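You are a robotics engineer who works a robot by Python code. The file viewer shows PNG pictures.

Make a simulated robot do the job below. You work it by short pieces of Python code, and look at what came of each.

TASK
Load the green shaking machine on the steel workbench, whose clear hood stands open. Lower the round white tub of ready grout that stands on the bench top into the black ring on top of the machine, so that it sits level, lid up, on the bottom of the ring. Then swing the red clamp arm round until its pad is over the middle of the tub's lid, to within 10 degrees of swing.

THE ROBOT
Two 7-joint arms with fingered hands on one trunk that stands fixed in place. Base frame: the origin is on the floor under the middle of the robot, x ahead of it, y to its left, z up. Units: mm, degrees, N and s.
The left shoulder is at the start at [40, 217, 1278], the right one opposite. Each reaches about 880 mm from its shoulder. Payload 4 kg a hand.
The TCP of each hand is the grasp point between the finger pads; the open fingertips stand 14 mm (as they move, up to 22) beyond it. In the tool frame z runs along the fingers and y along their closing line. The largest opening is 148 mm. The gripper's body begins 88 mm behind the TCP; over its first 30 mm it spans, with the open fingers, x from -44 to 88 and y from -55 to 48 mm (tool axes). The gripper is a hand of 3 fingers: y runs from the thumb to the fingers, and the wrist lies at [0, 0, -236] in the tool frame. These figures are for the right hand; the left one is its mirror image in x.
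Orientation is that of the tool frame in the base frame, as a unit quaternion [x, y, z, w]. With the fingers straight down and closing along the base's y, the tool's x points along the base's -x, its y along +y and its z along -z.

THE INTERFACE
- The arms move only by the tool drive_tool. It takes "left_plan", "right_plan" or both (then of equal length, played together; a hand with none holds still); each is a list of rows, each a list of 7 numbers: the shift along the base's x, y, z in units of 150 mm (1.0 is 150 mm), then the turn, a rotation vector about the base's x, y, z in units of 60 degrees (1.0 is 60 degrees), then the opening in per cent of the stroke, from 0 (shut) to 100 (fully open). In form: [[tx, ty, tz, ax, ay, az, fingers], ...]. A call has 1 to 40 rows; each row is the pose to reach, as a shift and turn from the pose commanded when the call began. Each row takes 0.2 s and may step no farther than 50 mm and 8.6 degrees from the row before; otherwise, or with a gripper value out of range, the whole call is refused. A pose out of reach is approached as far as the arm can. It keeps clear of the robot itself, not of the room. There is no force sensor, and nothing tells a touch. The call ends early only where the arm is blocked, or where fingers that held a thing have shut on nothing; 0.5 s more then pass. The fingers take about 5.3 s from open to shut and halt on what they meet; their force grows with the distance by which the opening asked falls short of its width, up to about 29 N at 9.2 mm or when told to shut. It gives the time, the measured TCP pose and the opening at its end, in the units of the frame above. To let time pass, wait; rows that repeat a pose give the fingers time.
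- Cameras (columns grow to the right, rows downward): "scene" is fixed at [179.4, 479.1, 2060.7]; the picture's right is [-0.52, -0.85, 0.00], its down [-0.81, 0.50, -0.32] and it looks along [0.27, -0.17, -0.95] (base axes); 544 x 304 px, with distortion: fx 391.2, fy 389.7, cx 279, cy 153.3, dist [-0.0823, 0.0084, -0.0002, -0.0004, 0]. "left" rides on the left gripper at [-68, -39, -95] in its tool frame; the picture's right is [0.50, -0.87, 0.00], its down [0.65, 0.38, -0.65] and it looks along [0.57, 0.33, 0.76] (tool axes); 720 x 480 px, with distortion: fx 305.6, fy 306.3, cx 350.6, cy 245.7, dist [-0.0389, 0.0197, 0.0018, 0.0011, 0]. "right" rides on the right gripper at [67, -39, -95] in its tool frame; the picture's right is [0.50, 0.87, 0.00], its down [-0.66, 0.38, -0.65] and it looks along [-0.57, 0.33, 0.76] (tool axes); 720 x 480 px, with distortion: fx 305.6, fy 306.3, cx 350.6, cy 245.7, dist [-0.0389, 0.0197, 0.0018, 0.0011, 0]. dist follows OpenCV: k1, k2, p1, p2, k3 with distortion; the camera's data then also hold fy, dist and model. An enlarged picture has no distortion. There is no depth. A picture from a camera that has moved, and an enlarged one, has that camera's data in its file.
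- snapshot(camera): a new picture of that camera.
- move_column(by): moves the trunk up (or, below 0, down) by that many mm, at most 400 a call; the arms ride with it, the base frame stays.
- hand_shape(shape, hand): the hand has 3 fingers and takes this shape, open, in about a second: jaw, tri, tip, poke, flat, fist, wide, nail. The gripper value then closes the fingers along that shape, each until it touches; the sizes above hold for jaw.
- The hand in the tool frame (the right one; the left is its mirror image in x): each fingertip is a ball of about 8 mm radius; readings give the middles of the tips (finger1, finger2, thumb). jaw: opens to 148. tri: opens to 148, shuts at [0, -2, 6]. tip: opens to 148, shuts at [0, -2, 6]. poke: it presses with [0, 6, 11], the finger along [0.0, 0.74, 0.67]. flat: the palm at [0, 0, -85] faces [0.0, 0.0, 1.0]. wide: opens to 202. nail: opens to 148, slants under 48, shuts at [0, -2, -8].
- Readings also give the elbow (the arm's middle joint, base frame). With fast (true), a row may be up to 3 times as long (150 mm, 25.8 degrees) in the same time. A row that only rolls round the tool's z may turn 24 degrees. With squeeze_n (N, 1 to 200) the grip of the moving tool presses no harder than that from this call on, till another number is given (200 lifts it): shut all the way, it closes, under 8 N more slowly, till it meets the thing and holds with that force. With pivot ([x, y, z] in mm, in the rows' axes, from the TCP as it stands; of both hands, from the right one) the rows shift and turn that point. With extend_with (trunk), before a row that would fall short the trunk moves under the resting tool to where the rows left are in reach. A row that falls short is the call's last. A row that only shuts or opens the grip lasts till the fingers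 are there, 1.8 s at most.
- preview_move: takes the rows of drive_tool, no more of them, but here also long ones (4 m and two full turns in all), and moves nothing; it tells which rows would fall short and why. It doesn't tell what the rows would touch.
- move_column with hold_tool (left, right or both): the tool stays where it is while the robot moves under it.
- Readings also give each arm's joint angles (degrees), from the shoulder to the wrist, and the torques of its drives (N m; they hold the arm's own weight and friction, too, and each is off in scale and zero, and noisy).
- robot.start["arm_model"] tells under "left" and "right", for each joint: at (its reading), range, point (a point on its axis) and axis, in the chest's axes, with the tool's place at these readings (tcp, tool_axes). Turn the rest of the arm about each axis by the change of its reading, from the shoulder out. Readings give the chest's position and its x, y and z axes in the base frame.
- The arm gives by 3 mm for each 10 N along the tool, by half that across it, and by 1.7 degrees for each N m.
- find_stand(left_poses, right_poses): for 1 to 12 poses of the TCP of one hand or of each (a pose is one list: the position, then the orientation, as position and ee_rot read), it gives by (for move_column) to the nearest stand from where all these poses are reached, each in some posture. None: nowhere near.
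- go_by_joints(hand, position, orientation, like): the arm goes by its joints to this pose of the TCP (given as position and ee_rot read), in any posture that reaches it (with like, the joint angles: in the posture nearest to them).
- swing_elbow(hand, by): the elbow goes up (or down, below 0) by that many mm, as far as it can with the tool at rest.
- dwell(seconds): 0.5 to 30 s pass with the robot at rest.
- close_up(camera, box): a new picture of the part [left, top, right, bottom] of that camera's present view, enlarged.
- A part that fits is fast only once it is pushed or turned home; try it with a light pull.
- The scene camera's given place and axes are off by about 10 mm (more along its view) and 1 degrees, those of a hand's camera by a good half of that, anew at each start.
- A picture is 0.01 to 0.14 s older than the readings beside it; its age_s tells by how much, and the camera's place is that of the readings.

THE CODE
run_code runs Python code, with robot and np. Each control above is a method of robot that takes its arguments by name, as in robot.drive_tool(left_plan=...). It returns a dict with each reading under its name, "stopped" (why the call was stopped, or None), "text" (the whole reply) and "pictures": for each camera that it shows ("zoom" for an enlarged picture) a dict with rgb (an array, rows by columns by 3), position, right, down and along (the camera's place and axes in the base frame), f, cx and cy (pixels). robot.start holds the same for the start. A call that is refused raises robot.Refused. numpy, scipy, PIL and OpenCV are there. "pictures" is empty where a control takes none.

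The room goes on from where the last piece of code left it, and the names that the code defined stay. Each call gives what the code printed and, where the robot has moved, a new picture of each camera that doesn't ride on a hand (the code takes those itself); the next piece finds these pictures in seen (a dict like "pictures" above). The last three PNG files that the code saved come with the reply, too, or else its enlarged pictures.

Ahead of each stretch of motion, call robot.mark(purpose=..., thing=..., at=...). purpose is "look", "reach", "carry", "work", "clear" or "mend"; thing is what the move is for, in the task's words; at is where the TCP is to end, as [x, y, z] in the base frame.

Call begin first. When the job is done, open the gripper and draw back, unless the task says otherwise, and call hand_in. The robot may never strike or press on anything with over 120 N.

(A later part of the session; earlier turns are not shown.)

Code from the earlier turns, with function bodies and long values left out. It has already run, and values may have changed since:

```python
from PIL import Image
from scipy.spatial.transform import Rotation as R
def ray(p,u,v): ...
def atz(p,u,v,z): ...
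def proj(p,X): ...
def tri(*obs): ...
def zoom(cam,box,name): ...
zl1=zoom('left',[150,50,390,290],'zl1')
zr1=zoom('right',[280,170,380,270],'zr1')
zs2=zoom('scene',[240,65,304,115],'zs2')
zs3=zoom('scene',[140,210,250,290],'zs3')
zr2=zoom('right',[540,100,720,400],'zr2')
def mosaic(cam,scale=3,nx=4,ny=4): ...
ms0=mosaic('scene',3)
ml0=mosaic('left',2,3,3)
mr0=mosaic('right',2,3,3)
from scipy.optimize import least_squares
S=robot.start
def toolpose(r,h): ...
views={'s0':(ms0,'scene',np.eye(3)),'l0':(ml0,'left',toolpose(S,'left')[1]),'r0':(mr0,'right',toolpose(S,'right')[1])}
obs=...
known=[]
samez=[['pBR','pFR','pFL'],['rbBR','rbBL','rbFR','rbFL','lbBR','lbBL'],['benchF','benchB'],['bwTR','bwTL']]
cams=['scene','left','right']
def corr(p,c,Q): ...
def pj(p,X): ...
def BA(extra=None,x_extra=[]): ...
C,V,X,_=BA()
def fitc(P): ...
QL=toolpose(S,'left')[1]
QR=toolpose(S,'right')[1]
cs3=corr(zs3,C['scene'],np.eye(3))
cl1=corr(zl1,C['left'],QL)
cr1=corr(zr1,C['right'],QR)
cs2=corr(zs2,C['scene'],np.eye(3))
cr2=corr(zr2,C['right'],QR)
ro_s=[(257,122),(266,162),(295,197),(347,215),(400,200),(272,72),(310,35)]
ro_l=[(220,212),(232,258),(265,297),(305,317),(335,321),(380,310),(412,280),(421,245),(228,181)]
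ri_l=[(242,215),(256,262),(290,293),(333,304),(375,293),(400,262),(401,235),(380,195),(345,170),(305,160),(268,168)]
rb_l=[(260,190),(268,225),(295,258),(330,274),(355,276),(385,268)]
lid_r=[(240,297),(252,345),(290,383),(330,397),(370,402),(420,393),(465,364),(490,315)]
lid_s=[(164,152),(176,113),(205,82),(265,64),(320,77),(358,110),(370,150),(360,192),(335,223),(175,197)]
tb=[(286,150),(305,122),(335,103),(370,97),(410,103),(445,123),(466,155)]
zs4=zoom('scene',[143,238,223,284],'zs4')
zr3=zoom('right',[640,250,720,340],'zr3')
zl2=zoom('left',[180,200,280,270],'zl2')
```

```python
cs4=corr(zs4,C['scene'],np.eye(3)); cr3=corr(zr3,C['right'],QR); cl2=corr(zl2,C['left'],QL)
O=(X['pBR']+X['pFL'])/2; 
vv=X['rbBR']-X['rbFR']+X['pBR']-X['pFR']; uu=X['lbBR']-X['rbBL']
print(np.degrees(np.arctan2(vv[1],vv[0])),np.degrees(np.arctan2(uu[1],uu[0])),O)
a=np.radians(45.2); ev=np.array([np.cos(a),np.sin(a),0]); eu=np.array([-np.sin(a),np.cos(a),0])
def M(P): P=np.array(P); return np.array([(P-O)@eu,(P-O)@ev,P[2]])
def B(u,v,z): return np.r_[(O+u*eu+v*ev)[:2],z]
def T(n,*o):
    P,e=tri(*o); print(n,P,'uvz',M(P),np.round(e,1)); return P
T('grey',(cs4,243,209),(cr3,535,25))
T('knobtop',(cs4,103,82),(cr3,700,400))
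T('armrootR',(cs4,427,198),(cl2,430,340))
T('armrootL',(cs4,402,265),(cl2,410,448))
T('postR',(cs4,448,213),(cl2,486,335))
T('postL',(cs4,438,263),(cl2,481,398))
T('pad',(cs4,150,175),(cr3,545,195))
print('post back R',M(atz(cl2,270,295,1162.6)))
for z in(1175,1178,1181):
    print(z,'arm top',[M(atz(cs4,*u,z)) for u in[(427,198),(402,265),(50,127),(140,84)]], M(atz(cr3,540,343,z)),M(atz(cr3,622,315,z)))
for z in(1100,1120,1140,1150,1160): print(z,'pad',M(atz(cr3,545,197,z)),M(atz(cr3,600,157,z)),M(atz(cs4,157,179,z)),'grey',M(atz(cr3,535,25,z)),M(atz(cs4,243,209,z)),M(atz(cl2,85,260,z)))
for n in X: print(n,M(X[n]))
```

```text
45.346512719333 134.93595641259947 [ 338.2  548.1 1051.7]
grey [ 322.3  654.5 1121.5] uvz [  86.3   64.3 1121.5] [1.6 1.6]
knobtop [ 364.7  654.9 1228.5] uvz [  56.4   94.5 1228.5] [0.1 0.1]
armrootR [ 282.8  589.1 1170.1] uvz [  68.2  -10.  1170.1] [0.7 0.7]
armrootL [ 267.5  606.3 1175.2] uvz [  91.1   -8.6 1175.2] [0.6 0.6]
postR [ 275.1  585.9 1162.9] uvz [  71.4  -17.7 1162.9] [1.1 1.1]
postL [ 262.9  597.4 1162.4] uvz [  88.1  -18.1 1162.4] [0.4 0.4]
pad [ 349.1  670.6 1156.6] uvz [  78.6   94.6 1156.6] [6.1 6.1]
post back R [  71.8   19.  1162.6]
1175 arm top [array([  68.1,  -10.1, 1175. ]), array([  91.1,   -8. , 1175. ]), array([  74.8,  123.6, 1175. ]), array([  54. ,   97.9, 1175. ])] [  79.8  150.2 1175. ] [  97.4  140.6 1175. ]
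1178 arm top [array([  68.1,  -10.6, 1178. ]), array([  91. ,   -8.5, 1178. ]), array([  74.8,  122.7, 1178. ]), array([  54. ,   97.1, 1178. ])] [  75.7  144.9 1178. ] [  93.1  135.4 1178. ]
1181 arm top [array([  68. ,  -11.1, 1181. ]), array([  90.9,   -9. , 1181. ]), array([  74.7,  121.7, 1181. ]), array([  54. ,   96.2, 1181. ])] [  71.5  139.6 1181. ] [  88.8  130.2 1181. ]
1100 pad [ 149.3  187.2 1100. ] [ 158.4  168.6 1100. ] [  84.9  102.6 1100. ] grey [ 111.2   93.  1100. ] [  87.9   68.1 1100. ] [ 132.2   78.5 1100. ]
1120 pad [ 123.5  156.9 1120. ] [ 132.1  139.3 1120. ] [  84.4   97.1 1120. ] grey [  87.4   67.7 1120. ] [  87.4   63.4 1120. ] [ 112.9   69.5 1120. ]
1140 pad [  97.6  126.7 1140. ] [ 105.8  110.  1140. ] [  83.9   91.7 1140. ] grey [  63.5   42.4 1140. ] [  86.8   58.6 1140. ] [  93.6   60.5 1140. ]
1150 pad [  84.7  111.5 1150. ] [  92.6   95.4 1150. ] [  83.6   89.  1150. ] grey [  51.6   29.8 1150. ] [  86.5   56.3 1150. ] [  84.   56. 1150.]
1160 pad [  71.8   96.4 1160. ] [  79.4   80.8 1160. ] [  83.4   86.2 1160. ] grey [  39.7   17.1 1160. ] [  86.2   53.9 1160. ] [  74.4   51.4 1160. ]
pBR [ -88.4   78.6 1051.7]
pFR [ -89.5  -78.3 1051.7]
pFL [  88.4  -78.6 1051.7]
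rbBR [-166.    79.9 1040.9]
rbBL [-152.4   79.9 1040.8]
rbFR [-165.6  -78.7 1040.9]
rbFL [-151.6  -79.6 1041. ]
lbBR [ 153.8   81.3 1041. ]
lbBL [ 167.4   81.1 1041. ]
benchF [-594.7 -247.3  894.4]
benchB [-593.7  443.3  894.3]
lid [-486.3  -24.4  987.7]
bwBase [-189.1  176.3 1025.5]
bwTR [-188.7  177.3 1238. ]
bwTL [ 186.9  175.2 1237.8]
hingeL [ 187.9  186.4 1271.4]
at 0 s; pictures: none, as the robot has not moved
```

```python
def atu(p,u_,v_,U):
    o,r=ray(p,u_,v_); t=(U-(o-O)@eu)/(r@eu); return o+t*r
for U in(-185,-190,-195):
    print(U,[M(atu(V['s0'],*q,U)) for q in[(500,423),(247,151),(672,222),(605,433),(745,460),(745,385)]])
for U in(185,190,195):
    print(U,[M(atu(V['l0'],*q,U)) for q in[(122,743),(290,775),(48,850)]])
for z in (1550,1600,1650,1700): print(z,[M(atz(V['s0'],*q,z)) for q in[(672,222),(420,975),(428,468),(322,742)]])
# arm model
def armpose(th,al,piv):
    ax=-np.sin(al)*eu+np.cos(al)*np.array([0,0,1.])
    return R.from_rotvec(ax*th).as_matrix(),ax
def armpt(l,s,h,th,al,piv):  # l along arm, s to back side when closed, h up
    Q,ax=armpose(th,al,piv); return piv+Q@(-l*eu+s*ev+np.array([0,0,h]))
def res(x):
    th,al,pu,pv,pz,l0,l1,w,lk,hk=x; piv=B(pu,pv,pz); f=lambda l,s,h:armpt(l,s,h,th,al,piv); r=[]
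    for P,c,u in[(f(l0,-w,0),cs4,(428,197)),(f(l0,w,0),cs4,(402,267)),(f(l1,w,0),cs4,(48,128)),
                 (f(l0,-w,0),cl2,(433,346)),(f(l0,w,0),cl2,(411,451)),
                 (f(lk,0,hk),cs4,(104,83)),(f(lk,0,hk),cr3,(704,401)),(f(lk,0,0),cs4,(102,105)),(f(lk,0,0),cr3,(622,313)),(f(l1,-w,0),cr3,(538,344))]:
        r+=list((pj(c,P)-u)*np.linalg.norm(P-c['position'])/c['f'])
    r+=[(pu-80)*2,(pv-0)*2]
    return r
s=least_squares(res,[1.5,.26,80,0,1175,-12,125,12,112,32]); print(np.degrees(s.x[:2]),s.x[2:],np.round(s.fun,1))
armx=s.x
```

```text
-185 [array([-185. ,  183.8, 1278.1]), array([-185. ,  198.5, 1604.9]), array([-185. ,   -7.8, 1622.3]), array([-185. ,   97.2, 1309.1]), array([-185. ,   -4.5, 1318.3]), array([-185. ,  -20.6, 1453.3])]
-190 [array([-190. ,  190.9, 1262. ]), array([-190. ,  205.8, 1595.4]), array([-190. ,   -4.7, 1613.1]), array([-190. ,  102.5, 1293.6]), array([-190. ,   -1.3, 1303. ]), array([-190. ,  -17.7, 1440.7])]
-195 [array([-195. ,  197.9, 1245.8]), array([-195. ,  213.1, 1585.9]), array([-195. ,   -1.6, 1604. ]), array([-195. ,  107.8, 1278. ]), array([-195. ,    1.9, 1287.7]), array([-195. ,  -14.8, 1428.1])]
185 [array([ 185. ,  179.9, 1269.2]), array([ 185. ,   92.2, 1275.8]), array([ 185. ,  173. , 1324.4])]
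190 [array([ 190. ,  183.2, 1266.9]), array([ 190. ,   94.4, 1273.6]), array([ 190. ,  176.2, 1322.8])]
195 [array([ 195. ,  186.6, 1264.6]), array([ 195. ,   96.6, 1271.4]), array([ 195. ,  179.5, 1321.2])]
1550 [array([-224.5,   17. , 1550. ]), array([ 138. ,   16.8, 1550. ]), array([ -71.5,   90.5, 1550. ]), array([  58.6,   91.1, 1550. ])]
1600 [array([-197.2,   -0.2, 1600. ]), array([ 130.5,   -0.4, 1600. ]), array([ -58.9,   66.3, 1600. ]), array([  58.8,   66.8, 1600. ])]
1650 [array([-169.8,  -17.4, 1650. ]), array([ 123.1,  -17.5, 1650. ]), array([ -46.2,   42. , 1650. ]), array([  59. ,   42.5, 1650. ])]
1700 [array([-142.5,  -34.5, 1700. ]), array([ 115.7,  -34.7, 1700. ]), array([ -33.5,   17.8, 1700. ]), array([  59.1,   18.2, 1700. ])]
[84.8 14. ] [  79.4   -0.1 1174.5   -9.8  118.3   12.5  105.5   33.7] [ 1.1  1.3 -0.1  1.3  0.1 -0.3 -0.5 -1.3 -1.2  0.8  0.1  0.4  0.9 -0.9 -0.1  0.7 -2.1  0.6  1.1  0.6 -1.3 -0.2]
at 0 s; pictures: none, as the robot has not moved
```

```python
PR=toolpose(S,'right')[0]
def fingerpt(p,u,v,P,Q,az,off):
    o,r=ray(p,u,v); o=Q.T@(o-P); r=Q.T@r
    e=np.array([np.cos(np.radians(az)),np.sin(np.radians(az)),0]); n=np.array([-e[1],e[0],0])
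    off=off*np.sign(o@n); t=(off-o@n)/(r@n); Xp=o+t*r; return np.array([Xp@e,Xp[2]])
for off in(9,11):
    print('f1',[fingerpt(V['r0'],*q,PR,QR,30,off) for q in[(1233,347),(1291,543),(1160,372),(1315,328),(1185,550),(1420,550)]])
    print('th',[fingerpt(V['r0'],*q,PR,QR,-90,off) for q in[(258,349),(200,543)]])
    print('f2 scene',[fingerpt(V['s0'],*q,PR,QR,150,off) for q in[(1143,224),(1171,206),(1228,183)]])
AM=S['arm_model']
def fk(h,q,r=S):
    m=AM[h]; Rm=np.eye(3); t=np.zeros(3); pts=[]
    for i in range(7):
        p_=np.array(m['point'][i]); ax=np.array(m['axis'][i]); ax=ax/np.linalg.norm(ax)
        pts.append(Rm@p_+t)
        Ri=R.from_rotvec(ax*np.radians(q[i]-m['at'][i])).as_matrix()
        t=t+Rm@(p_-Ri@p_); Rm=Rm@Ri
    A=np.array(r['chest axes']).T; c=np.array(r['chest position'])
    return c+A@(Rm@np.array(m['tcp'])+t), A@Rm@np.array(m['tool_axes']).T, [c+A@p_ for p_ in pts]
print(fk('left',S['left_joint angles']))
Q0=R.from_quat([0,1,0,0])
def yawq(d): return R.from_euler('z',d,degrees=True)*Q0
PL=np.array(S['left_position'])
def row(P,Q,g,P0,Qs): return list((np.array(P)-P0)/150)+list(np.degrees((Q*Qs.inv()).as_rotvec())/60)+[g]
tub=np.array([666,189,991.])
wp=[(B(-170,-170,1270),yawq(5)),(B(-330,-130,1170),yawq(15)),([666,189,1050],yawq(22)),([666,189,965],yawq(22)),([660,189,1060],yawq(22)),(B(-330,-140,1190),yawq(22)),(B(-170,-170,1200),yawq(22)),(B(0,0,1190),yawq(22)),(B(0,0,1120),yawq(22))]
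r=robot.preview_move(left_plan=[row(P,Q,100,PL,Q0) for P,Q in wp]); print(r)
print(robot.find_stand(left_poses=[list(P)+list(Q.as_quat()) for P,Q in wp]))
```

```text
f1 [array([ 76.3, -15.3]), array([ 64.9, -47. ]), array([ 68.1, -14.1]), array([ 83.7, -18.2]), array([ 57.1, -43.7]), array([ 71.9, -51.7])]
th [array([ 78.4, -18.1]), array([ 66.6, -48.2])]
f2 scene [array([ 79.5, -15.3]), array([ 67.2, -45.9]), array([ 41.6, -89.8])]
f1 [array([ 75.1, -17.9]), array([ 64.1, -48.4]), array([ 67.2, -16.7]), array([ 82.3, -20.6]), array([ 56.5, -45.3]), array([ 70.9, -53. ])]
th [array([ 77.1, -20.5]), array([ 65.7, -49.6])]
f2 scene [array([ 79.3, -18.3]), array([ 67. , -48.8]), array([ 41.5, -92.6])]
(array([ 350.1,  386.5, 1347.7]), array([[-1., -0.,  0.],
       [-0.,  1.,  0.],
       [-0.,  0., -1.]]), [array([  39.9,  145.6, 1277.4]), array([  39.9,  215.8, 1277.4]), array([  42.7,  287.7, 1360.1]), array([  78.4,  449.6, 1557. ]), array([ 168.7,  442. , 1581. ]), array([ 349.3,  386.4, 1583.4]), array([ 349.5,  386.5, 1528.4])])
{'stopped': None, 'text': 'left hand would fall short: row 3, 4, 5, 6 (row 3: joint 1, 2 at its end (1 is at the shoulder); short by 142.0 mm and 4.0 degrees; another posture of the arm reaches the last pose; with extend_with the robot looks for a place from which the rows are in reach)\nleft fingertips at the last pose, as now bent (base frame): [[387.0, 611.0, 1115.0], [255.0, 558.0, 1115.0], [367.0, 471.0, 1115.0]]', 'left hand would fall short': 'row 3, 4, 5, 6 (row 3: joint 1, 2 at its end (1 is at the shoulder); short by 142.0 mm and 4.0 degrees; another posture of the arm reaches the last pose; with extend_with the robot looks for a place from which the rows are in reach)', 'left fingertips at the last pose, as now bent (base frame)':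 [[387.0, 611.0, 1115.0], [255.0, 558.0, 1115.0], [367.0, 471.0, 1115.0]], 'pictures': {}}
{'stopped': None, 'text': 'by: None', 'by': None, 'pictures': {}}
at 0 s; pictures: scene
```

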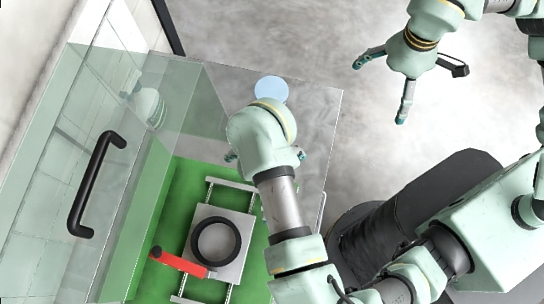

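```python
OFF={h:np.array(S[h+'_position'])-fk(h,S[h+'_joint angles'])[0] for h in('left','right')}
def ik(h,P,Q,q0,r=S,w=0.002,dz=0):
    lo,hi=np.array(AM[h]['range']).T; Qm=Q.as_matrix(); P=np.array(P,float)
    def f(q):
        p_,m,_=fk(h,q,r); return np.r_[p_+OFF[h]+[0,0,dz]-P,np.degrees(R.from_matrix(m@Qm.T).as_rotvec())*5,(q-q0)*w]
    s=least_squares(f,np.clip(q0,lo+1,hi-1),bounds=(lo,hi),max_nfev=80); return s.x,np.linalg.norm(s.fun[:6])
rng=np.random.default_rng(0)
for P,Q in wp:
    print(np.array(P),robot.find_stand(left_poses=[list(map(float,P))+list(Q.as_quat())])['by'])
for P in ([666,189,965],[666,189,1030],B(0,0,1120)):
    print(P)
    for q0 in([70,10,60,30,-60,100,0],[70,10,-60,30,60,100,0],[70,10,0,30,0,-100,0],[70,10,-60,30,60,-100,0],[70,10,60,30,-60,-100,0],[70,10,-60,30,-100,100,-100]):
        q,e=ik('left',P,yawq(22),np.array(q0,float)); print(q,round(e,1),fk('left',q)[2][3])
```

```text
[ 339.   307.7 1270. ] 0.0
[ 480.7  223.4 1170. ] 0.0
[ 666  189 1050] None
[666 189 965] None
[ 660  189 1060] None
[ 473.7  216.3 1190. ] 0.0
[ 339.   307.7 1200. ] 0.0
[ 338.2  548.1 1190. ] 0.0
[ 338.2  548.1 1120. ] 0.0
[666, 189, 965]
[  94.2  -15.7  131.1   39.1   31.1   82.4 -107. ] 0.0 [ 398.2  138.7 1283.8]
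[  66.3   -1.8   -3.7   39.1  133.5  133.4 -113.4] 0.0 [ 386.3  202.6 1158.4]
[  72.8  -16.3   51.9   39.1  -13.7 -118.8  137.1] 0.0 [ 386.8  136.3 1189.8]
[  83.    -1.9  -75.8    2.   107.4 -102.9  148. ] 13.3 [ 402.2  174.4 1240.6]
[  83.   -19.7   89.6   39.1  -56.2 -100.8  123.6] 0.0 [ 391.5  121.3 1234.8]
[  81.7   14.   -84.9   39.1 -129.8  103.5  -75.4] 0.0 [ 398.2  275.3 1227.9]
[666, 189, 1030]
[ 100.7  -17.   129.9   42.2   28.7   89.  -110.8] 0.0 [ 393.4  131.1 1324.5]
[  71.    -4.5    4.9   42.1  112.7  148.6 -128.6] 0.0 [ 394.2  189.5 1187.2]
[  79.9  -18.6   59.3   42.2  -18.9 -125.3  137.6] 0.0 [ 391.6  123.8 1230.7]
[  88.9   -1.9  -76.6    2.   113.  -111.7  152.3] 16.7 [ 404.1  174.2 1277.7]
[  89.8  -21.    92.1   42.2  -57.3 -107.3  125. ] 0.0 [ 391.8  113.1 1275. ]
[  88.1   15.4  -86.7   42.1 -129.   110.2  -76.9] 0.0 [ 400.   283.6 1267.2]
[ 338.2  548.1 1120. ]
[ 160.8   33.9  144.9  104.1  -34.1   48.7 -110.1] 0.0 [ 159.6  434.  1546.5]
[  12.2   64.3   18.9  106.5  164.   164.  -140.3] 102.0 [  99.4  549.2 1137.3]
[  85.4    7.5   70.2  104.1  -33.6 -143.9   58. ] 0.0 [ 398.1  291.4 1259.1]
[ 101.    48.5  -76.6    2.   137.6 -157.8  133.5] 154.4 [ 297.6  470.  1334.7]
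[  95.6    4.8   80.4  104.1  -56.6 -120.4   43.3] 0.0 [ 399.2  276.  1318. ]
[  72.    90.5  -57.   104.1 -134.4  132.  -102.2] 0.0 [  66.3  581.2 1286.2]
at 0 s; pictures: scene
```

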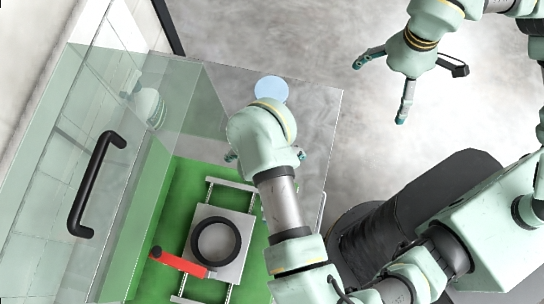

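```python
def fs(P,Q,right=None):
    kw=dict(left_poses=[list(map(float,P))+list(map(float,Q.as_quat()))])
    if right is not None: kw['right_poses']=[right]
    return robot.find_stand(**kw)['by']
def lean(d,az=0): # fingers lean outward along azimuth az
    return R.from_rotvec(np.radians(d)*np.array([np.sin(np.radians(az)),-np.cos(np.radians(az)),0]))
for x in(600,620,635,650,660):
    print(x,fs([x,189,965],yawq(22)))
for d in(0,3,6,10,15,20):
    print('lean',d,fs([666,189,965],lean(d)*yawq(22)),fs([666,189,1040],lean(d)*yawq(22)),fs([666,189,965],lean(d)*yawq(22),[350,-250,1300,0,1,0,0]))
for y in(-90,-45,0,60,120): print('yaw',y,fs([666,189,965],yawq(y)))
print(robot.preview_move(left_plan=[row(P,Q,100,PL,Q0) for P,Q in wp[:3]])['text'])
```

```text
600 0.0
620 0.0
635 0.0
650 -100.0
660 None
lean 0 None None None
lean 3 None None None
lean 6 0.0 0.0 0.0
lean 10 0.0 0.0 0.0
lean 15 -100.0 0.0 -100.0
lean 20 -100.0 0.0 -100.0
yaw -90 None
yaw -45 None
yaw 0 None
yaw 60 None
yaw 120 None
left hand would fall short: row 3 (row 3: joint 1, 2 at its end (1 is at the shoulder); short by 142.0 mm and 4.0 degrees; another posture of the arm reaches the last pose; with extend_with the robot looks for a place from which the rows are in reach)
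left fingertips at the last pose, as now bent (base frame): [[715.0, 252.0, 1045.0], [583.0, 199.0, 1045.0], [695.0, 111.0, 1045.0]]
at 0 s; pictures: scene
```

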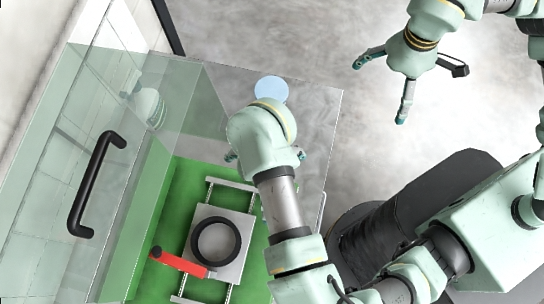

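```python
boxes={'bench':[(-595,900),(-247,443),(800,895)],'body':[(-212,212),(-190,200),(895,1022)],'ring':[(-90,90),(-80,80),(1020,1093)],
'post':[(68,92),(-20,20),(1050,1182)],'arm':[(45,92),(20,125),(1145,1235)],'back':[(-190,190),(176,215),(1020,1605)],'front':[(-190,190),(-8,210),(1590,1620)],
'sideR':[(-192,-184),(-35,210),(1275,1620)],'sideL':[(184,192),(-35,210),(1275,1620)],'tub':[(-540,-432),(-78,30),(895,992)]}
def spheres(h,q,opening=148,r=S):
    P,Q,pts=fk(h,q,r); o=OFF[h]; P=P+o; pts=[p_+o for p_ in pts]; s=[]
    sg=-1 if h=='left' else 1
    for t in np.linspace(0.2,1,5): s.append((pts[1]+(pts[3]-pts[1])*t,58,'upper'))
    s.append((pts[4],48,'fore'))
    for t in(.25,.5,.75): s.append((pts[4]+(pts[5]-pts[4])*t,35,'fore'))
    s.append((pts[5],58,'wrist')); s.append((pts[6],45,'wrist')); s.append((P+Q@[0,0,-115],50,'palm')); s.append((P+Q@[sg*75,-43,-105],24,'cam'))
    rt=opening/2+8
    for az in(30,150,270):
        e=np.array([np.cos(np.radians(az)),np.sin(np.radians(az)),0])
        for rr,zz in((rt,5),(rt*.75+17,-18),(rt*.4+34,-48),(50,-75)): s.append((P+Q@(e*rr+[0,0,zz]),12,'finger'))
    return s
RS=spheres('right',S['right_joint angles'])
def clear(q,opening=148,skip=(),r=S):
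    s=spheres('left',q,opening,r); c=np.array([a_[0] for a_ in s]); rad=np.array([a_[1] for a_ in s])
    m=np.c_[(c-O)@eu,(c-O)@ev,c[:,2]]; out=[]
    for n,b in boxes.items():
        if n in skip: continue
        b=np.array(b); d=np.linalg.norm(np.maximum(0,np.maximum(b[:,0]-m,m-b[:,1])),axis=1)-rad; i=d.argmin(); out.append((round(d[i]),n,s[i][2]))
    c2=np.array([a_[0] for a_ in RS]); r2=np.array([a_[1] for a_ in RS])
    d=np.linalg.norm(c[:,None]-c2[None],axis=2)-rad[:,None]-r2[None]; i,j=np.unravel_index(d.argmin(),d.shape); out.append((round(d[i,j]),'R'+RS[j][2],s[i][2]))
    return sorted(out)
qs=np.array(S['left_joint angles']); print(clear(qs)[:3])
def simj(q0,q1,n=11):
    for t in np.linspace(0,1,n):
        q=q0+(q1-q0)*t; P,Q,pts=fk('left',q); print(round(t,2),P+OFF['left'],M(P+OFF['left']),'tilt',round(np.degrees(np.arccos(-Q[2,2]))),'elb',pts[3],clear(q)[:2])
q1,e=ik('left',[450,220,1150],yawq(15),np.array([80,55,-75,110,-120,110,-90.])); print(q1,e)
simj(qs,q1)
```

```text
[(22, 'sideR', 'cam'), (36, 'front', 'wrist'), (160, 'sideL', 'fore')]
[  95.8   44.9  -76.7  110.9 -128.2  132.2  -55.7] 4.98531216133022e-05
code13:30: RuntimeWarning: invalid value encountered in arccos
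  q=q0+(q1-q0)*t; P,Q,pts=fk('left',q); print(round(t,2),P+OFF['left'],M(P+OFF['left']),'tilt',round(np.degrees(np.arccos(-Q[2,2]))),'elb',pts[3],clear(q)[:2])
Traceback (most recent call last):
  File "code13", line 32, in <module>
    simj(qs,q1)
    ~~~~^^^^^^^
  File "code13", line 30, in simj
    q=q0+(q1-q0)*t; P,Q,pts=fk('left',q); print(round(t,2),P+OFF['left'],M(P+OFF['left']),'tilt',round(np.degrees(np.arccos(-Q[2,2]))),'elb',pts[3],clear(q)[:2])
                                                                                                 ~~~~~^^^^^^^^^^^^^^^^^^^^^^^^^^^^^^^^
ValueError: cannot convert float NaN to integer
at 0 s; pictures: none, as the robot has not moved
```

```python
def simj(q0,q1,n=11):
    for t in np.linspace(0,1,n):
        q=q0+(q1-q0)*t; P,Q,pts=fk('left',q); print(round(t,2),P+OFF['left'],M(P+OFF['left']),'tilt',round(np.degrees(np.arccos(min(1,-Q[2,2])))),'wr',M(pts[5]),'elb',pts[3],clear(q)[:2])
simj(qs,q1)
for P,yw in(([330,300,1250],0),([300,330,1200],0),([330,280,1150],0)):
    q1,e=ik('left',P,yawq(yw),np.array([60,75,-50,120,-110,110,-100.])); print(q1,e)
    simj(qs,q1,7)
```

```text
0.0 [ 354.5  390.  1345.3] [-123.  -100.7 1345.3] tilt 0 wr [-121.8 -106.9 1583.4] elb [  78.4  449.6 1557. ] [(22, 'sideR', 'cam'), (36, 'front', 'wrist')]
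0.1 [ 325.2  445.5 1323.1] [ -63.1  -82.  1323.1] tilt 5 wr [ -41.3  -79.9 1560.1] elb [  37.5  495.3 1514.3] [(16, 'front', 'wrist'), (30, 'sideR', 'cam')]
0.2 [ 305.2  478.6 1283.7] [ -25.6  -72.5 1283.7] tilt 11 wr [  15.7  -57.4 1517.3] elb [  13.5  532.4 1460. ] [(29, 'front', 'wrist'), (62, 'arm', 'finger')]
0.3 [ 299.7  488.7 1236.3] [ -14.6  -69.3 1236.3] tilt 17 wr [  42.8  -37.8 1464.4] elb [   9.3  559.6 1400.4] [(31, 'arm', 'finger'), (51, 'sideL', 'fore')]
0.4 [ 308.9  477.4 1190.1] [ -29.1  -70.8 1190.1] tilt 21 wr [  38.2  -21.8 1411.9] elb [  25.4  576.1 1342.9] [(34, 'sideL', 'fore'), (38, 'arm', 'finger')]
0.5 [ 329.8  448.4 1152.5] [ -64.3  -76.7 1152.5] tilt 25 wr [   4.9  -12.  1369.2] elb [  59.9  581.3 1294.2] [(13, 'ring', 'finger'), (19, 'sideL', 'fore')]
0.6 [ 357.2  406.8 1127.9] [-113.1  -86.9 1127.9] tilt 26 wr [ -50.4  -12.1 1343. ] elb [ 108.3  575.4 1260.1] [(-2, 'ring', 'finger'), (32, 'sideL', 'fore')]
0.7 [ 385.7  358.1 1117.2] [-167.6 -101.3 1117.2] tilt 24 wr [-118.5  -25.7 1335.4] elb [ 165.   558.7 1244.4] [(7, 'sideR', 'wrist'), (39, 'sideL', 'upper')]
0.8 [ 411.6  307.9 1118.9] [-221.4 -118.8 1118.9] tilt 19 wr [-189.7  -55.3 1344.5] elb [ 223.1  531.9 1248.8] [(-43, 'sideR', 'wrist'), (35, 'post', 'upper')]
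0.9 [ 433.   260.7 1130.6] [-269.8 -137.2 1130.6] tilt 11 wr [-255.4 -100.9 1364.5] elb [ 275.9  496.2 1272.5] [(11, 'sideR', 'fore'), (50, 'arm', 'upper')]
1.0 [ 450.  220. 1150.] [-310.6 -154.1 1150. ] tilt 0 wr [-309.9 -159.7 1388.1] elb [ 317.3  452.8 1312.4] [(15, 'sideR', 'fore'), (36, 'Rfinger', 'wrist')]
[ 109.6   60.9  -68.3  123.8 -123.3  154.2  -83.3] 0.00010901855227872361
0.0 [ 354.5  390.  1345.3] [-123.  -100.7 1345.3] tilt 0 wr [-121.8 -106.9 1583.4] elb [  78.4  449.6 1557. ] [(22, 'sideR', 'cam'), (36, 'front', 'wrist')]
0.17 [ 290.9  452.1 1319.6] [ -34.1 -101.5 1319.6] tilt 8 wr [  -4.7  -90.8 1555.4] elb [   7.1  511.  1492. ] [(28, 'front', 'wrist'), (65, 'sideR', 'cam')]
0.33 [ 261.4  464.5 1268.4] [  -4.4 -113.5 1268.4] tilt 17 wr [  50.   -77.4 1496.4] elb [ -14.8  554.6 1405.8] [(57, 'front', 'wrist'), (61, 'arm', 'finger')]
0.5 [ 267.3  438.8 1224.8] [ -26.7 -127.6 1224.8] tilt 23 wr [  36.8  -67.7 1444.7] elb [  15.5  577.8 1328.6] [(56, 'sideL', 'fore'), (81, 'arm', 'finger')]
0.67 [ 291.5  392.1 1207.8] [ -76.9 -143.6 1207.8] tilt 23 wr [ -24.8  -75.  1427.9] elb [  83.9  579.5 1287.5] [(38, 'sideL', 'fore'), (40, 'sideR', 'cam')]
0.83 [ 315.8  341.4 1218.8] [-129.8 -162.5 1218.8] tilt 15 wr [-102.6 -113.8 1449. ] elb [ 164.1  560.  1297.1] [(33, 'sideL', 'upper'), (51, 'sideR', 'wrist')]
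1.0 [ 330.  300. 1250.] [-169.  -181.8 1250. ] tilt 0 wr [-168.4 -187.5 1488.1] elb [ 226.3  521.5 1355.5] [(59, 'sideR', 'finger'), (79, 'sideL', 'upper')]
[  97.3   70.   -60.   133.  -124.2  151.5  -83.1] 0.001539080908804217
0.0 [ 354.5  390.  1345.3] [-123.  -100.7 1345.3] tilt 0 wr [-121.8 -106.9 1583.4] elb [  78.4  449.6 1557. ] [(22, 'sideR', 'cam'), (36, 'front', 'wrist')]
0.17 [ 290.7  445.9 1317.4] [ -38.3 -106.  1317.4] tilt 5 wr [ -20.3  -97.3 1554.4] elb [  12.7  504.8 1501.1] [(34, 'front', 'wrist'), (56, 'sideR', 'cam')]
0.33 [ 254.1  460.3 1267.9] [  -2.3 -121.6 1267.9] tilt 12 wr [  31.8  -91.9 1500.9] elb [ -15.1  546.4 1425.7] [(62, 'front', 'wrist'), (67, 'arm', 'finger')]
0.5 [ 247.6  442.7 1221. ] [ -10.1 -138.6 1221. ] tilt 16 wr [  30.6  -90.7 1449.4] elb [  -0.7  572.3 1352. ] [(74, 'sideL', 'fore'), (78, 'post', 'finger')]
0.67 [ 261.1  406.6 1192.4] [ -45.1 -154.7 1192.4] tilt 17 wr [ -11.  -101.3 1420.5] elb [  49.   581.4 1300.4] [(51, 'sideL', 'fore'), (63, 'ring', 'finger')]
0.83 [ 281.6  365.5 1186.5] [ -88.6 -169.5 1186.5] tilt 11 wr [ -70.6 -132.4 1420. ] elb [ 118.1  573.8 1285.3] [(39, 'sideL', 'upper'), (64, 'sideR', 'cam')]
1.0 [ 300.  330. 1200.] [-126.6 -181.7 1200. ] tilt 0 wr [-126.  -187.3 1438.1] elb [ 186.1  550.1 1311.3] [(42, 'sideL', 'upper'), (83, 'sideR', 'finger')]
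[  87.3   60.7  -60.   135.  -126.4  142.4  -68.3] 8.795334549429018e-05
0.0 [ 354.5  390.  1345.3] [-123.  -100.7 1345.3] tilt 0 wr [-121.8 -106.9 1583.4] elb [  78.4  449.6 1557. ] [(22, 'sideR', 'cam'), (36, 'front', 'wrist')]
0.17 [ 297.5  448.  1302.8] [ -41.7  -99.8 1302.8] tilt 6 wr [ -24.   -87.7 1539.6] elb [  20.9  510.7 1494.1] [(33, 'front', 'wrist'), (51, 'sideR', 'cam')]
0.33 [ 268.2  458.7 1240.6] [ -13.4 -112.8 1240.6] tilt 13 wr [  18.5  -77.1 1472.9] elb [   2.1  554.3 1412.6] [(63, 'arm', 'finger'), (76, 'post', 'finger')]
0.5 [ 268.3  432.1 1184.5] [ -32.2 -131.6 1184.5] tilt 17 wr [   3.8  -76.6 1411.9] elb [  25.8  577.6 1333.8] [(53, 'ring', 'finger'), (54, 'sideL', 'fore')]
0.67 [ 286.6  383.5 1150. ] [ -79.4 -153.1 1150. ] tilt 17 wr [ -51.9  -93.5 1377.2] elb [  85.   579.5 1278. ] [(18, 'ring', 'finger'), (45, 'sideR', 'cam')]
0.83 [ 309.9  328.7 1140. ] [-134.6 -175.7 1140. ] tilt 12 wr [-122.2 -135.1 1373.3] elb [ 163.9  560.2 1259.6] [(34, 'sideL', 'upper'), (53, 'ring', 'finger')]
1.0 [ 330.  280. 1150.] [-183.1 -196.  1150. ] tilt 0 wr [-182.5 -201.7 1388.1] elb [ 241.9  521.5 1283.1] [(53, 'arm', 'upper'), (60, 'post', 'upper')]
at 0 s; pictures: none, as the robot has not moved
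```

```python
PRn=np.array([360,-80,1388.])
qr,e=ik('right',PRn,Q0,np.array(S['right_joint angles'])); print(qr,e)
RS=spheres('right',qr)
PA=B(-140,-175,1320); qA,e=ik('left',PA,yawq(4),qs); print(PA,qA,e,clear(qA)[:2])
for P,yw,like in(([350,220,1230],12,[125,45,-95,125,-130,120,-70]),([340,230,1250],12,[135,45,-105,125,-130,110,-70]),([380,190,1220],12,[130,35,-105,125,-130,110,-70])):
    q1,e=ik('left',P,yawq(yw),np.array(like,float)); print(q1,e)
    simj(qA,q1,9)
```

```text
[135.   23.3 -85.8  93.7 -96.7 136.  117.7] 3.796812223981328e-05
[ 314.2  325.3 1320. ] [  1.6 139.1  19.5 114.9 -69.3 102.  -87.2] 5.420989248038975e-05 [(54, 'sideR', 'finger'), (113, 'front', 'wrist')]
[ 117.3   49.9  -83.9  124.7 -104.5  126.5  -44. ] 5.040247410146694e-05
0.0 [ 314.2  325.3 1320. ] [-140. -175. 1320.] tilt 0 wr [-139.4 -180.6 1558.1] elb [  60.3  447.5 1560.6] [(54, 'sideR', 'finger'), (113, 'front', 'wrist')]
0.12 [ 286.8  378.5 1307.8] [ -83.  -156.6 1307.8] tilt 9 wr [ -47.6 -150.3 1543. ] elb [   5.8  501.8 1504. ] [(59, 'sideR', 'cam'), (87, 'front', 'wrist')]
0.25 [ 272.3  401.4 1275.7] [ -56.6 -150.6 1275.7] tilt 18 wr [   9.9 -125.4 1502.3] elb [ -16.3  543.4 1431.7] [(79, 'sideR', 'cam'), (86, 'front', 'wrist')]
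0.38 [ 275.9  394.9 1239.7] [ -63.8 -152.6 1239.7] tilt 26 wr [  23.4 -104.4 1454.6] elb [  -2.7  570.2 1360.3] [(79, 'sideR', 'cam'), (81, 'sideL', 'fore')]
0.5 [ 292.6  365.4 1213. ] [ -96.4 -161.7 1213. ] tilt 30 wr [  -4.4  -91.4 1418.9] elb [  42.2  581.2 1305.7] [(50, 'sideL', 'fore'), (50, 'sideR', 'cam')]
0.62 [ 313.3  322.8 1201. ] [-141.1 -177.5 1201. ] tilt 30 wr [ -60.7  -94.1 1406.6] elb [ 107.1  576.1 1280.2] [(27, 'sideR', 'cam'), (44, 'sideL', 'upper')]
0.75 [ 330.3  278.1 1202.3] [-184.7 -197.2 1202.3] tilt 25 wr [-128.1 -118.8 1417.7] elb [ 176.5  555.7 1289.5] [(36, 'sideL', 'upper'), (38, 'sideR', 'wrist')]
0.88 [ 341.8  241.5 1212.5] [-218.7 -215.  1212.5] tilt 15 wr [-190.7 -166.3 1442.6] elb [ 234.6  521.5 1331.8] [(68, 'sideR', 'wrist'), (82, 'sideL', 'upper')]
1.0 [ 350.  220. 1230.] [-239.6 -224.5 1230. ] tilt 0 wr [-239.  -230.2 1468.1] elb [ 268.   475.8 1398.6] [(82, 'sideR', 'fore'), (137, 'sideL', 'upper')]
[129.8  51.3 -95.7 124.  -96.  120.  -45.2] 4.760424193357077e-05
0.0 [ 314.2  325.3 1320. ] [-140. -175. 1320.] tilt 0 wr [-139.4 -180.6 1558.1] elb [  60.3  447.5 1560.6] [(54, 'sideR', 'finger'), (113, 'front', 'wrist')]
0.12 [ 285.4  379.2 1310.2] [ -81.6 -157.1 1310.2] tilt 10 wr [ -41.  -150.7 1544.5] elb [  -0.4  501.6 1503.2] [(61, 'sideR', 'cam'), (87, 'front', 'wrist')]
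0.25 [ 270.8  400.7 1279.3] [ -56.1 -152.1 1279.3] tilt 20 wr [  20.3 -126.  1502.6] elb [ -25.2  543.1 1428.8] [(84, 'sideR', 'cam'), (86, 'front', 'wrist')]
0.38 [ 275.8  391.2 1245.4] [ -66.3 -155.3 1245.4] tilt 29 wr [  33.4 -104.3 1454. ] elb [ -10.8  570.  1356.6] [(83, 'sideR', 'cam'), (84, 'sideL', 'fore')]
0.5 [ 293.5  358.3 1222.5] [-102.1 -166.2 1222.5] tilt 34 wr [   2.5  -90.8 1420.3] elb [  36.6  581.2 1305. ] [(51, 'sideR', 'cam'), (52, 'sideL', 'fore')]
0.62 [ 313.   313.7 1214.9] [-147.3 -184.1 1214.9] tilt 34 wr [ -56.6  -94.2 1413.1] elb [ 102.6  576.7 1286.9] [(32, 'sideR', 'cam'), (47, 'sideL', 'upper')]
0.75 [ 327.   270.6 1219.3] [-187.6 -204.9 1219.3] tilt 28 wr [-124.  -120.7 1430.3] elb [ 169.   557.5 1307. ] [(34, 'sideL', 'upper'), (42, 'sideR', 'wrist')]
0.88 [ 334.8  240.2 1231. ] [-214.6 -220.9 1231. ] tilt 16 wr [-183.  -169.2 1459.9] elb [ 217.8  525.2 1360.8] [(71, 'sideR', 'wrist'), (72, 'sideL', 'upper')]
1.0 [ 340.  230. 1250.] [-225.5 -224.5 1250. ] tilt 0 wr [-224.8 -230.1 1488.1] elb [ 235.2  482.1 1436.4] [(106, 'sideR', 'finger'), (119, 'sideL', 'upper')]
[ 120.6   44.   -93.1  119.7 -100.8  116.5  -40.6] 4.681494400841467e-05
0.0 [ 314.2  325.3 1320. ] [-140. -175. 1320.] tilt 0 wr [-139.4 -180.6 1558.1] elb [  60.3  447.5 1560.6] [(54, 'sideR', 'finger'), (113, 'front', 'wrist')]
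0.12 [ 291.6  381.6 1305.9] [ -84.3 -151.  1305.9] tilt 11 wr [ -42.7 -143.7 1540. ] elb [   5.4  505.  1499.7] [(54, 'sideR', 'cam'), (82, 'front', 'wrist')]
0.25 [ 283.1  404.3 1270.2] [ -62.3 -140.8 1270.2] tilt 21 wr [  15.2 -113.1 1492.9] elb [ -13.7  547.9 1422.7] [(75, 'sideR', 'cam'), (83, 'front', 'wrist')]
0.38 [ 294.   393.5 1231.3] [ -77.6 -140.9 1231.3] tilt 29 wr [  22.5  -87.7 1439.1] elb [   6.1  573.7 1348.3] [(69, 'sideL', 'fore'), (69, 'sideR', 'cam')]
0.5 [ 317.5  356.  1203.9] [-120.7 -151.  1203.9] tilt 34 wr [ -16.5  -72.9 1400.8] elb [  58.8  581.4 1294.6] [(27, 'sideR', 'cam'), (40, 'sideL', 'fore')]
0.62 [ 342.   303.6 1193.1] [-175.  -170.8 1193.1] tilt 34 wr [ -85.4  -77.6 1390. ] elb [ 130.4  570.9 1274.4] [(16, 'sideR', 'cam'), (34, 'sideL', 'upper')]
0.75 [ 359.8  250.5 1195. ] [-225. -196. 1195.] tilt 28 wr [-163.1 -107.9 1404.8] elb [ 203.1  543.6 1292.6] [(12, 'sideR', 'wrist'), (51, 'sideL', 'upper')]
0.88 [ 370.7  209.7 1204.2] [-261.5 -217.3 1204.2] tilt 17 wr [-231.6 -162.3 1432.5] elb [ 259.   501.7 1345.1] [(59, 'sideR', 'fore'), (93, 'arm', 'upper')]
1.0 [ 380.  190. 1220.] [-282.  -224.7 1220. ] tilt 0 wr [-281.4 -230.3 1458.1] elb [ 284.8  448.  1420.3] [(63, 'sideR', 'fore'), (139, 'front', 'upper')]
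at 0 s; pictures: none, as the robot has not moved
```

```python
from scipy.interpolate import CubicSpline, PchipInterpolator
cmd={'left':[PL.copy(),Q0,100.],'right':[np.array(S['right_position']),Q0,100.]}
def path(h,wps,step=40,astep=7,n=None,ease=(1,1),smooth=PchipInterpolator):
    P0,Qs,g0=cmd[h]
    Y=np.array([np.r_[P0,0,0,0,g0]]+[np.r_[np.array(P,float),np.degrees((Q*Qs.inv()).as_rotvec()),g] for P,Q,g in wps])
    d=np.maximum(np.linalg.norm(np.diff(Y[:,:3],axis=0),axis=1)/step,np.linalg.norm(np.diff(Y[:,3:6],axis=0),axis=1)/astep)+1e-6
    t=np.r_[0,np.cumsum(d)]; f=smooth(t,Y)
    tt=np.linspace(0,t[-1],400); Z=f(tt)
    L=np.r_[0,np.cumsum(np.maximum(np.linalg.norm(np.diff(Z[:,:3],axis=0),axis=1)/step,np.linalg.norm(np.diff(Z[:,3:6],axis=0),axis=1)/astep)+1e-9)]
    def prof(n):
        i=np.arange(n); return np.minimum(1,np.minimum((i+1)/(ease[0]+1.5),(n-i)/(ease[1]+1.5)))
    if n is None:
        n=1
        while prof(n).sum()<L[-1]: n+=1
    s=np.cumsum(prof(n)); s=s/s[-1]*L[-1]
    Z=f(np.interp(s,L,tt))
    return [(z[:3],R.from_rotvec(np.radians(z[3:6]))*Qs,float(np.clip(z[6],0,100))) for z in Z]
def rows(h,poses): return [[float(x) for x in row(P,Q,g,cmd[h][0],cmd[h][1])] for P,Q,g in poses]
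def show(r,hs=('left',)):
    print('t',r['time_s'],'stopped',r['stopped'],'chest',r['chest position'])
    for h in hs:
        for k in('position','ee_rot','grip_width','fingertips','joint angles','joint torques','elbow'): print(' ',h,k,r[h+'_'+k])
def go(left=None,right=None,**kw):
    global last
    if left: kw['left_plan']=rows('left',left)
    if right: kw['right_plan']=rows('right',right)
    r=robot.drive_tool(**kw); last=r
    for h,ps_ in(('left',left),('right',right)):
        if ps_: cmd[h]=[np.array(ps_[-1][0]),ps_[-1][1],ps_[-1][2]]
    show(r,[h for h,p_ in(('left',left),('right',right)) if p_])
    if r['stopped'] or 'short' in r['text']: print(r['text'])
    return r
PA=B(-140,-200,1305)
pr=path('right',[([360,-70,1388],Q0,100)],step=45)
pl=path('left',[(PA,yawq(0),92)],n=len(pr))
pv=robot.preview_move(left_plan=rows('left',pl),right_plan=rows('right',pr)); print(len(pr),pv['text'])
if 'would fall short: row' not in pv['text']:
    robot.mark(purpose='reach',thing='round white tub of ready grout',at=[666,189,978])
    r=go(pl,pr)
```

```text
5 every row is in reach
left fingertips at the last pose, as now bent (base frame): [[366.0, 347.0, 1300.0], [224.0, 347.0, 1300.0], [295.0, 224.0, 1300.0]]
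right fingertips at the last pose, as now bent (base frame): [[287.0, -31.0, 1382.0], [429.0, -31.0, 1382.0], [358.0, -154.0, 1382.0]]
t 2.5 stopped None chest [3.3, 1.9, 1277.8]
  left position [295.6, 306.4, 1307.1]
  left ee_rot [0.0, 1.0, -0.001, -0.001]
  left grip_width 134.8
  left fingertips [[-64.6, 37.8, 6.0], [64.7, 37.6, 6.0], [0.2, -76.2, 5.7]]
  left joint angles [1.1, 134.9, 25.8, 121.0, -71.2, 102.7, -82.9]
  left joint torques [5.95, 7.74, 4.06, -4.31, 0.13, 0.08, 0.01]
  left elbow [62.8, 466.3, 1545.1]
  right position [358.0, -74.5, 1388.8]
  right ee_rot [0.0, 1.0, -0.001, -0.002]
  right grip_width 148.0
  right fingertips [[71.1, 41.3, 6.0], [-70.8, 41.1, 5.8], [0.0, -82.6, 6.0]]
  right joint angles [135.3, 22.1, -85.6, 93.0, -96.2, 135.7, 118.6]
  right joint torques [10.61, -0.39, 4.72, -2.64, -0.24, 0.09, -0.07]
  right elbow [284.5, -327.0, 1528.6]
at 2 s; pictures: scene
```

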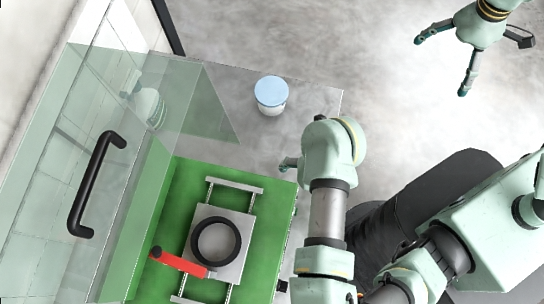

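```python
r1=last
print(ik('left',PA,Q0,qs)[0])
RS=spheres('right',r1['right_joint angles'])
qA=np.array(r1['left_joint angles'])
best=[]
for P in([330,220,1200],[330,200,1230],[350,190,1200],[370,170,1200],[330,220,1250],[350,190,1170]):
  for q3 in(-80,-95,-110):
    q1,e=ik('left',P,yawq(15),np.array([35-q3,48,q3,127,-100,120,-40.]))
    c=min(clear(qA+(q1-qA)*t,135)[0] for t in np.linspace(0,1,25))
    print(P,q1,round(e,1),c)
ms1=mosaic('scene',3); Image.fromarray(ms1['rgb']).save('ms1.png')
ml1=mosaic('left',2,3,3); Image.fromarray(ml1['rgb']).save('ml1.png')
mr1=mosaic('right',2,3,3); Image.fromarray(mr1['rgb']).save('mr1.png')
```

```text
[  2.6 138.2  21.4 121.  -67.7  98.6 -84.6]
[330, 220, 1200] [ 114.    51.7  -83.2  131.7 -103.7  122.2  -34.1] 0.0 (31, 'sideL', 'upper')
[330, 220, 1200] [122.6  51.8 -94.1 131.7 -98.  113.5 -32.4] 0.0 (31, 'sideL', 'upper')
[330, 220, 1200] [ 131.4   50.9 -105.5  131.7  -92.4  104.8  -31.6] 0.0 (32, 'sideL', 'upper')
[330, 200, 1230] [ 117.2   47.3  -81.6  128.2 -100.9  124.3  -33.2] 0.0 (31, 'sideL', 'upper')
[330, 200, 1230] [125.1  47.7 -91.8 128.2 -94.9 115.6 -32. ] 0.0 (31, 'sideL', 'upper')
[330, 200, 1230] [ 133.6   46.9 -102.8  128.2  -88.9  107.   -31.7] 0.0 (31, 'sideL', 'upper')
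[350, 190, 1200] [ 112.8   45.7  -83.7  127.7 -104.7  120.7  -31.7] 0.0 (31, 'sideL', 'upper')
[350, 190, 1200] [120.4  45.8 -93.4 127.7 -98.6 112.  -29.9] 0.0 (31, 'sideL', 'upper')
[350, 190, 1200] [ 128.3   45.  -103.7  127.7  -92.6  103.3  -29.1] 0.0 (31, 'sideL', 'upper')
[370, 170, 1200] [ 112.2   41.7  -84.7  123.3 -105.9  120.   -31.9] 0.0 (23, 'sideR', 'cam')
[370, 170, 1200] [119.   41.7 -93.6 123.3 -99.6 111.5 -30.1] 0.0 (23, 'sideR', 'cam')
[370, 170, 1200] [ 126.3   40.9 -103.1  123.3  -93.3  102.9  -29.1] 0.0 (23, 'sideR', 'cam')
[330, 220, 1250] [ 120.8   50.1  -82.8  125.8 -100.9  128.   -39.9] 0.0 (31, 'sideL', 'upper')
[330, 220, 1250] [128.7  50.3 -93.  125.8 -94.9 119.8 -38.7] 0.0 (32, 'sideL', 'upper')
[330, 220, 1250] [ 137.2   49.5 -104.1  125.8  -89.   111.5  -38.4] 0.0 (32, 'sideL', 'upper')
[350, 190, 1170] [ 108.9   46.3  -84.5  130.4 -107.3  117.9  -28.8] 0.0 (32, 'sideL', 'upper')
[350, 190, 1170] [ 116.6   46.3  -94.4  130.4 -101.4  109.   -26.7] 0.0 (31, 'sideL', 'upper')
[350, 190, 1170] [ 124.8   45.4 -104.9  130.4  -95.5   99.8  -25.4] 0.0 (31, 'sideL', 'upper')
at 2 s; pictures: ms1.png, ml1.png, mr1.png
```

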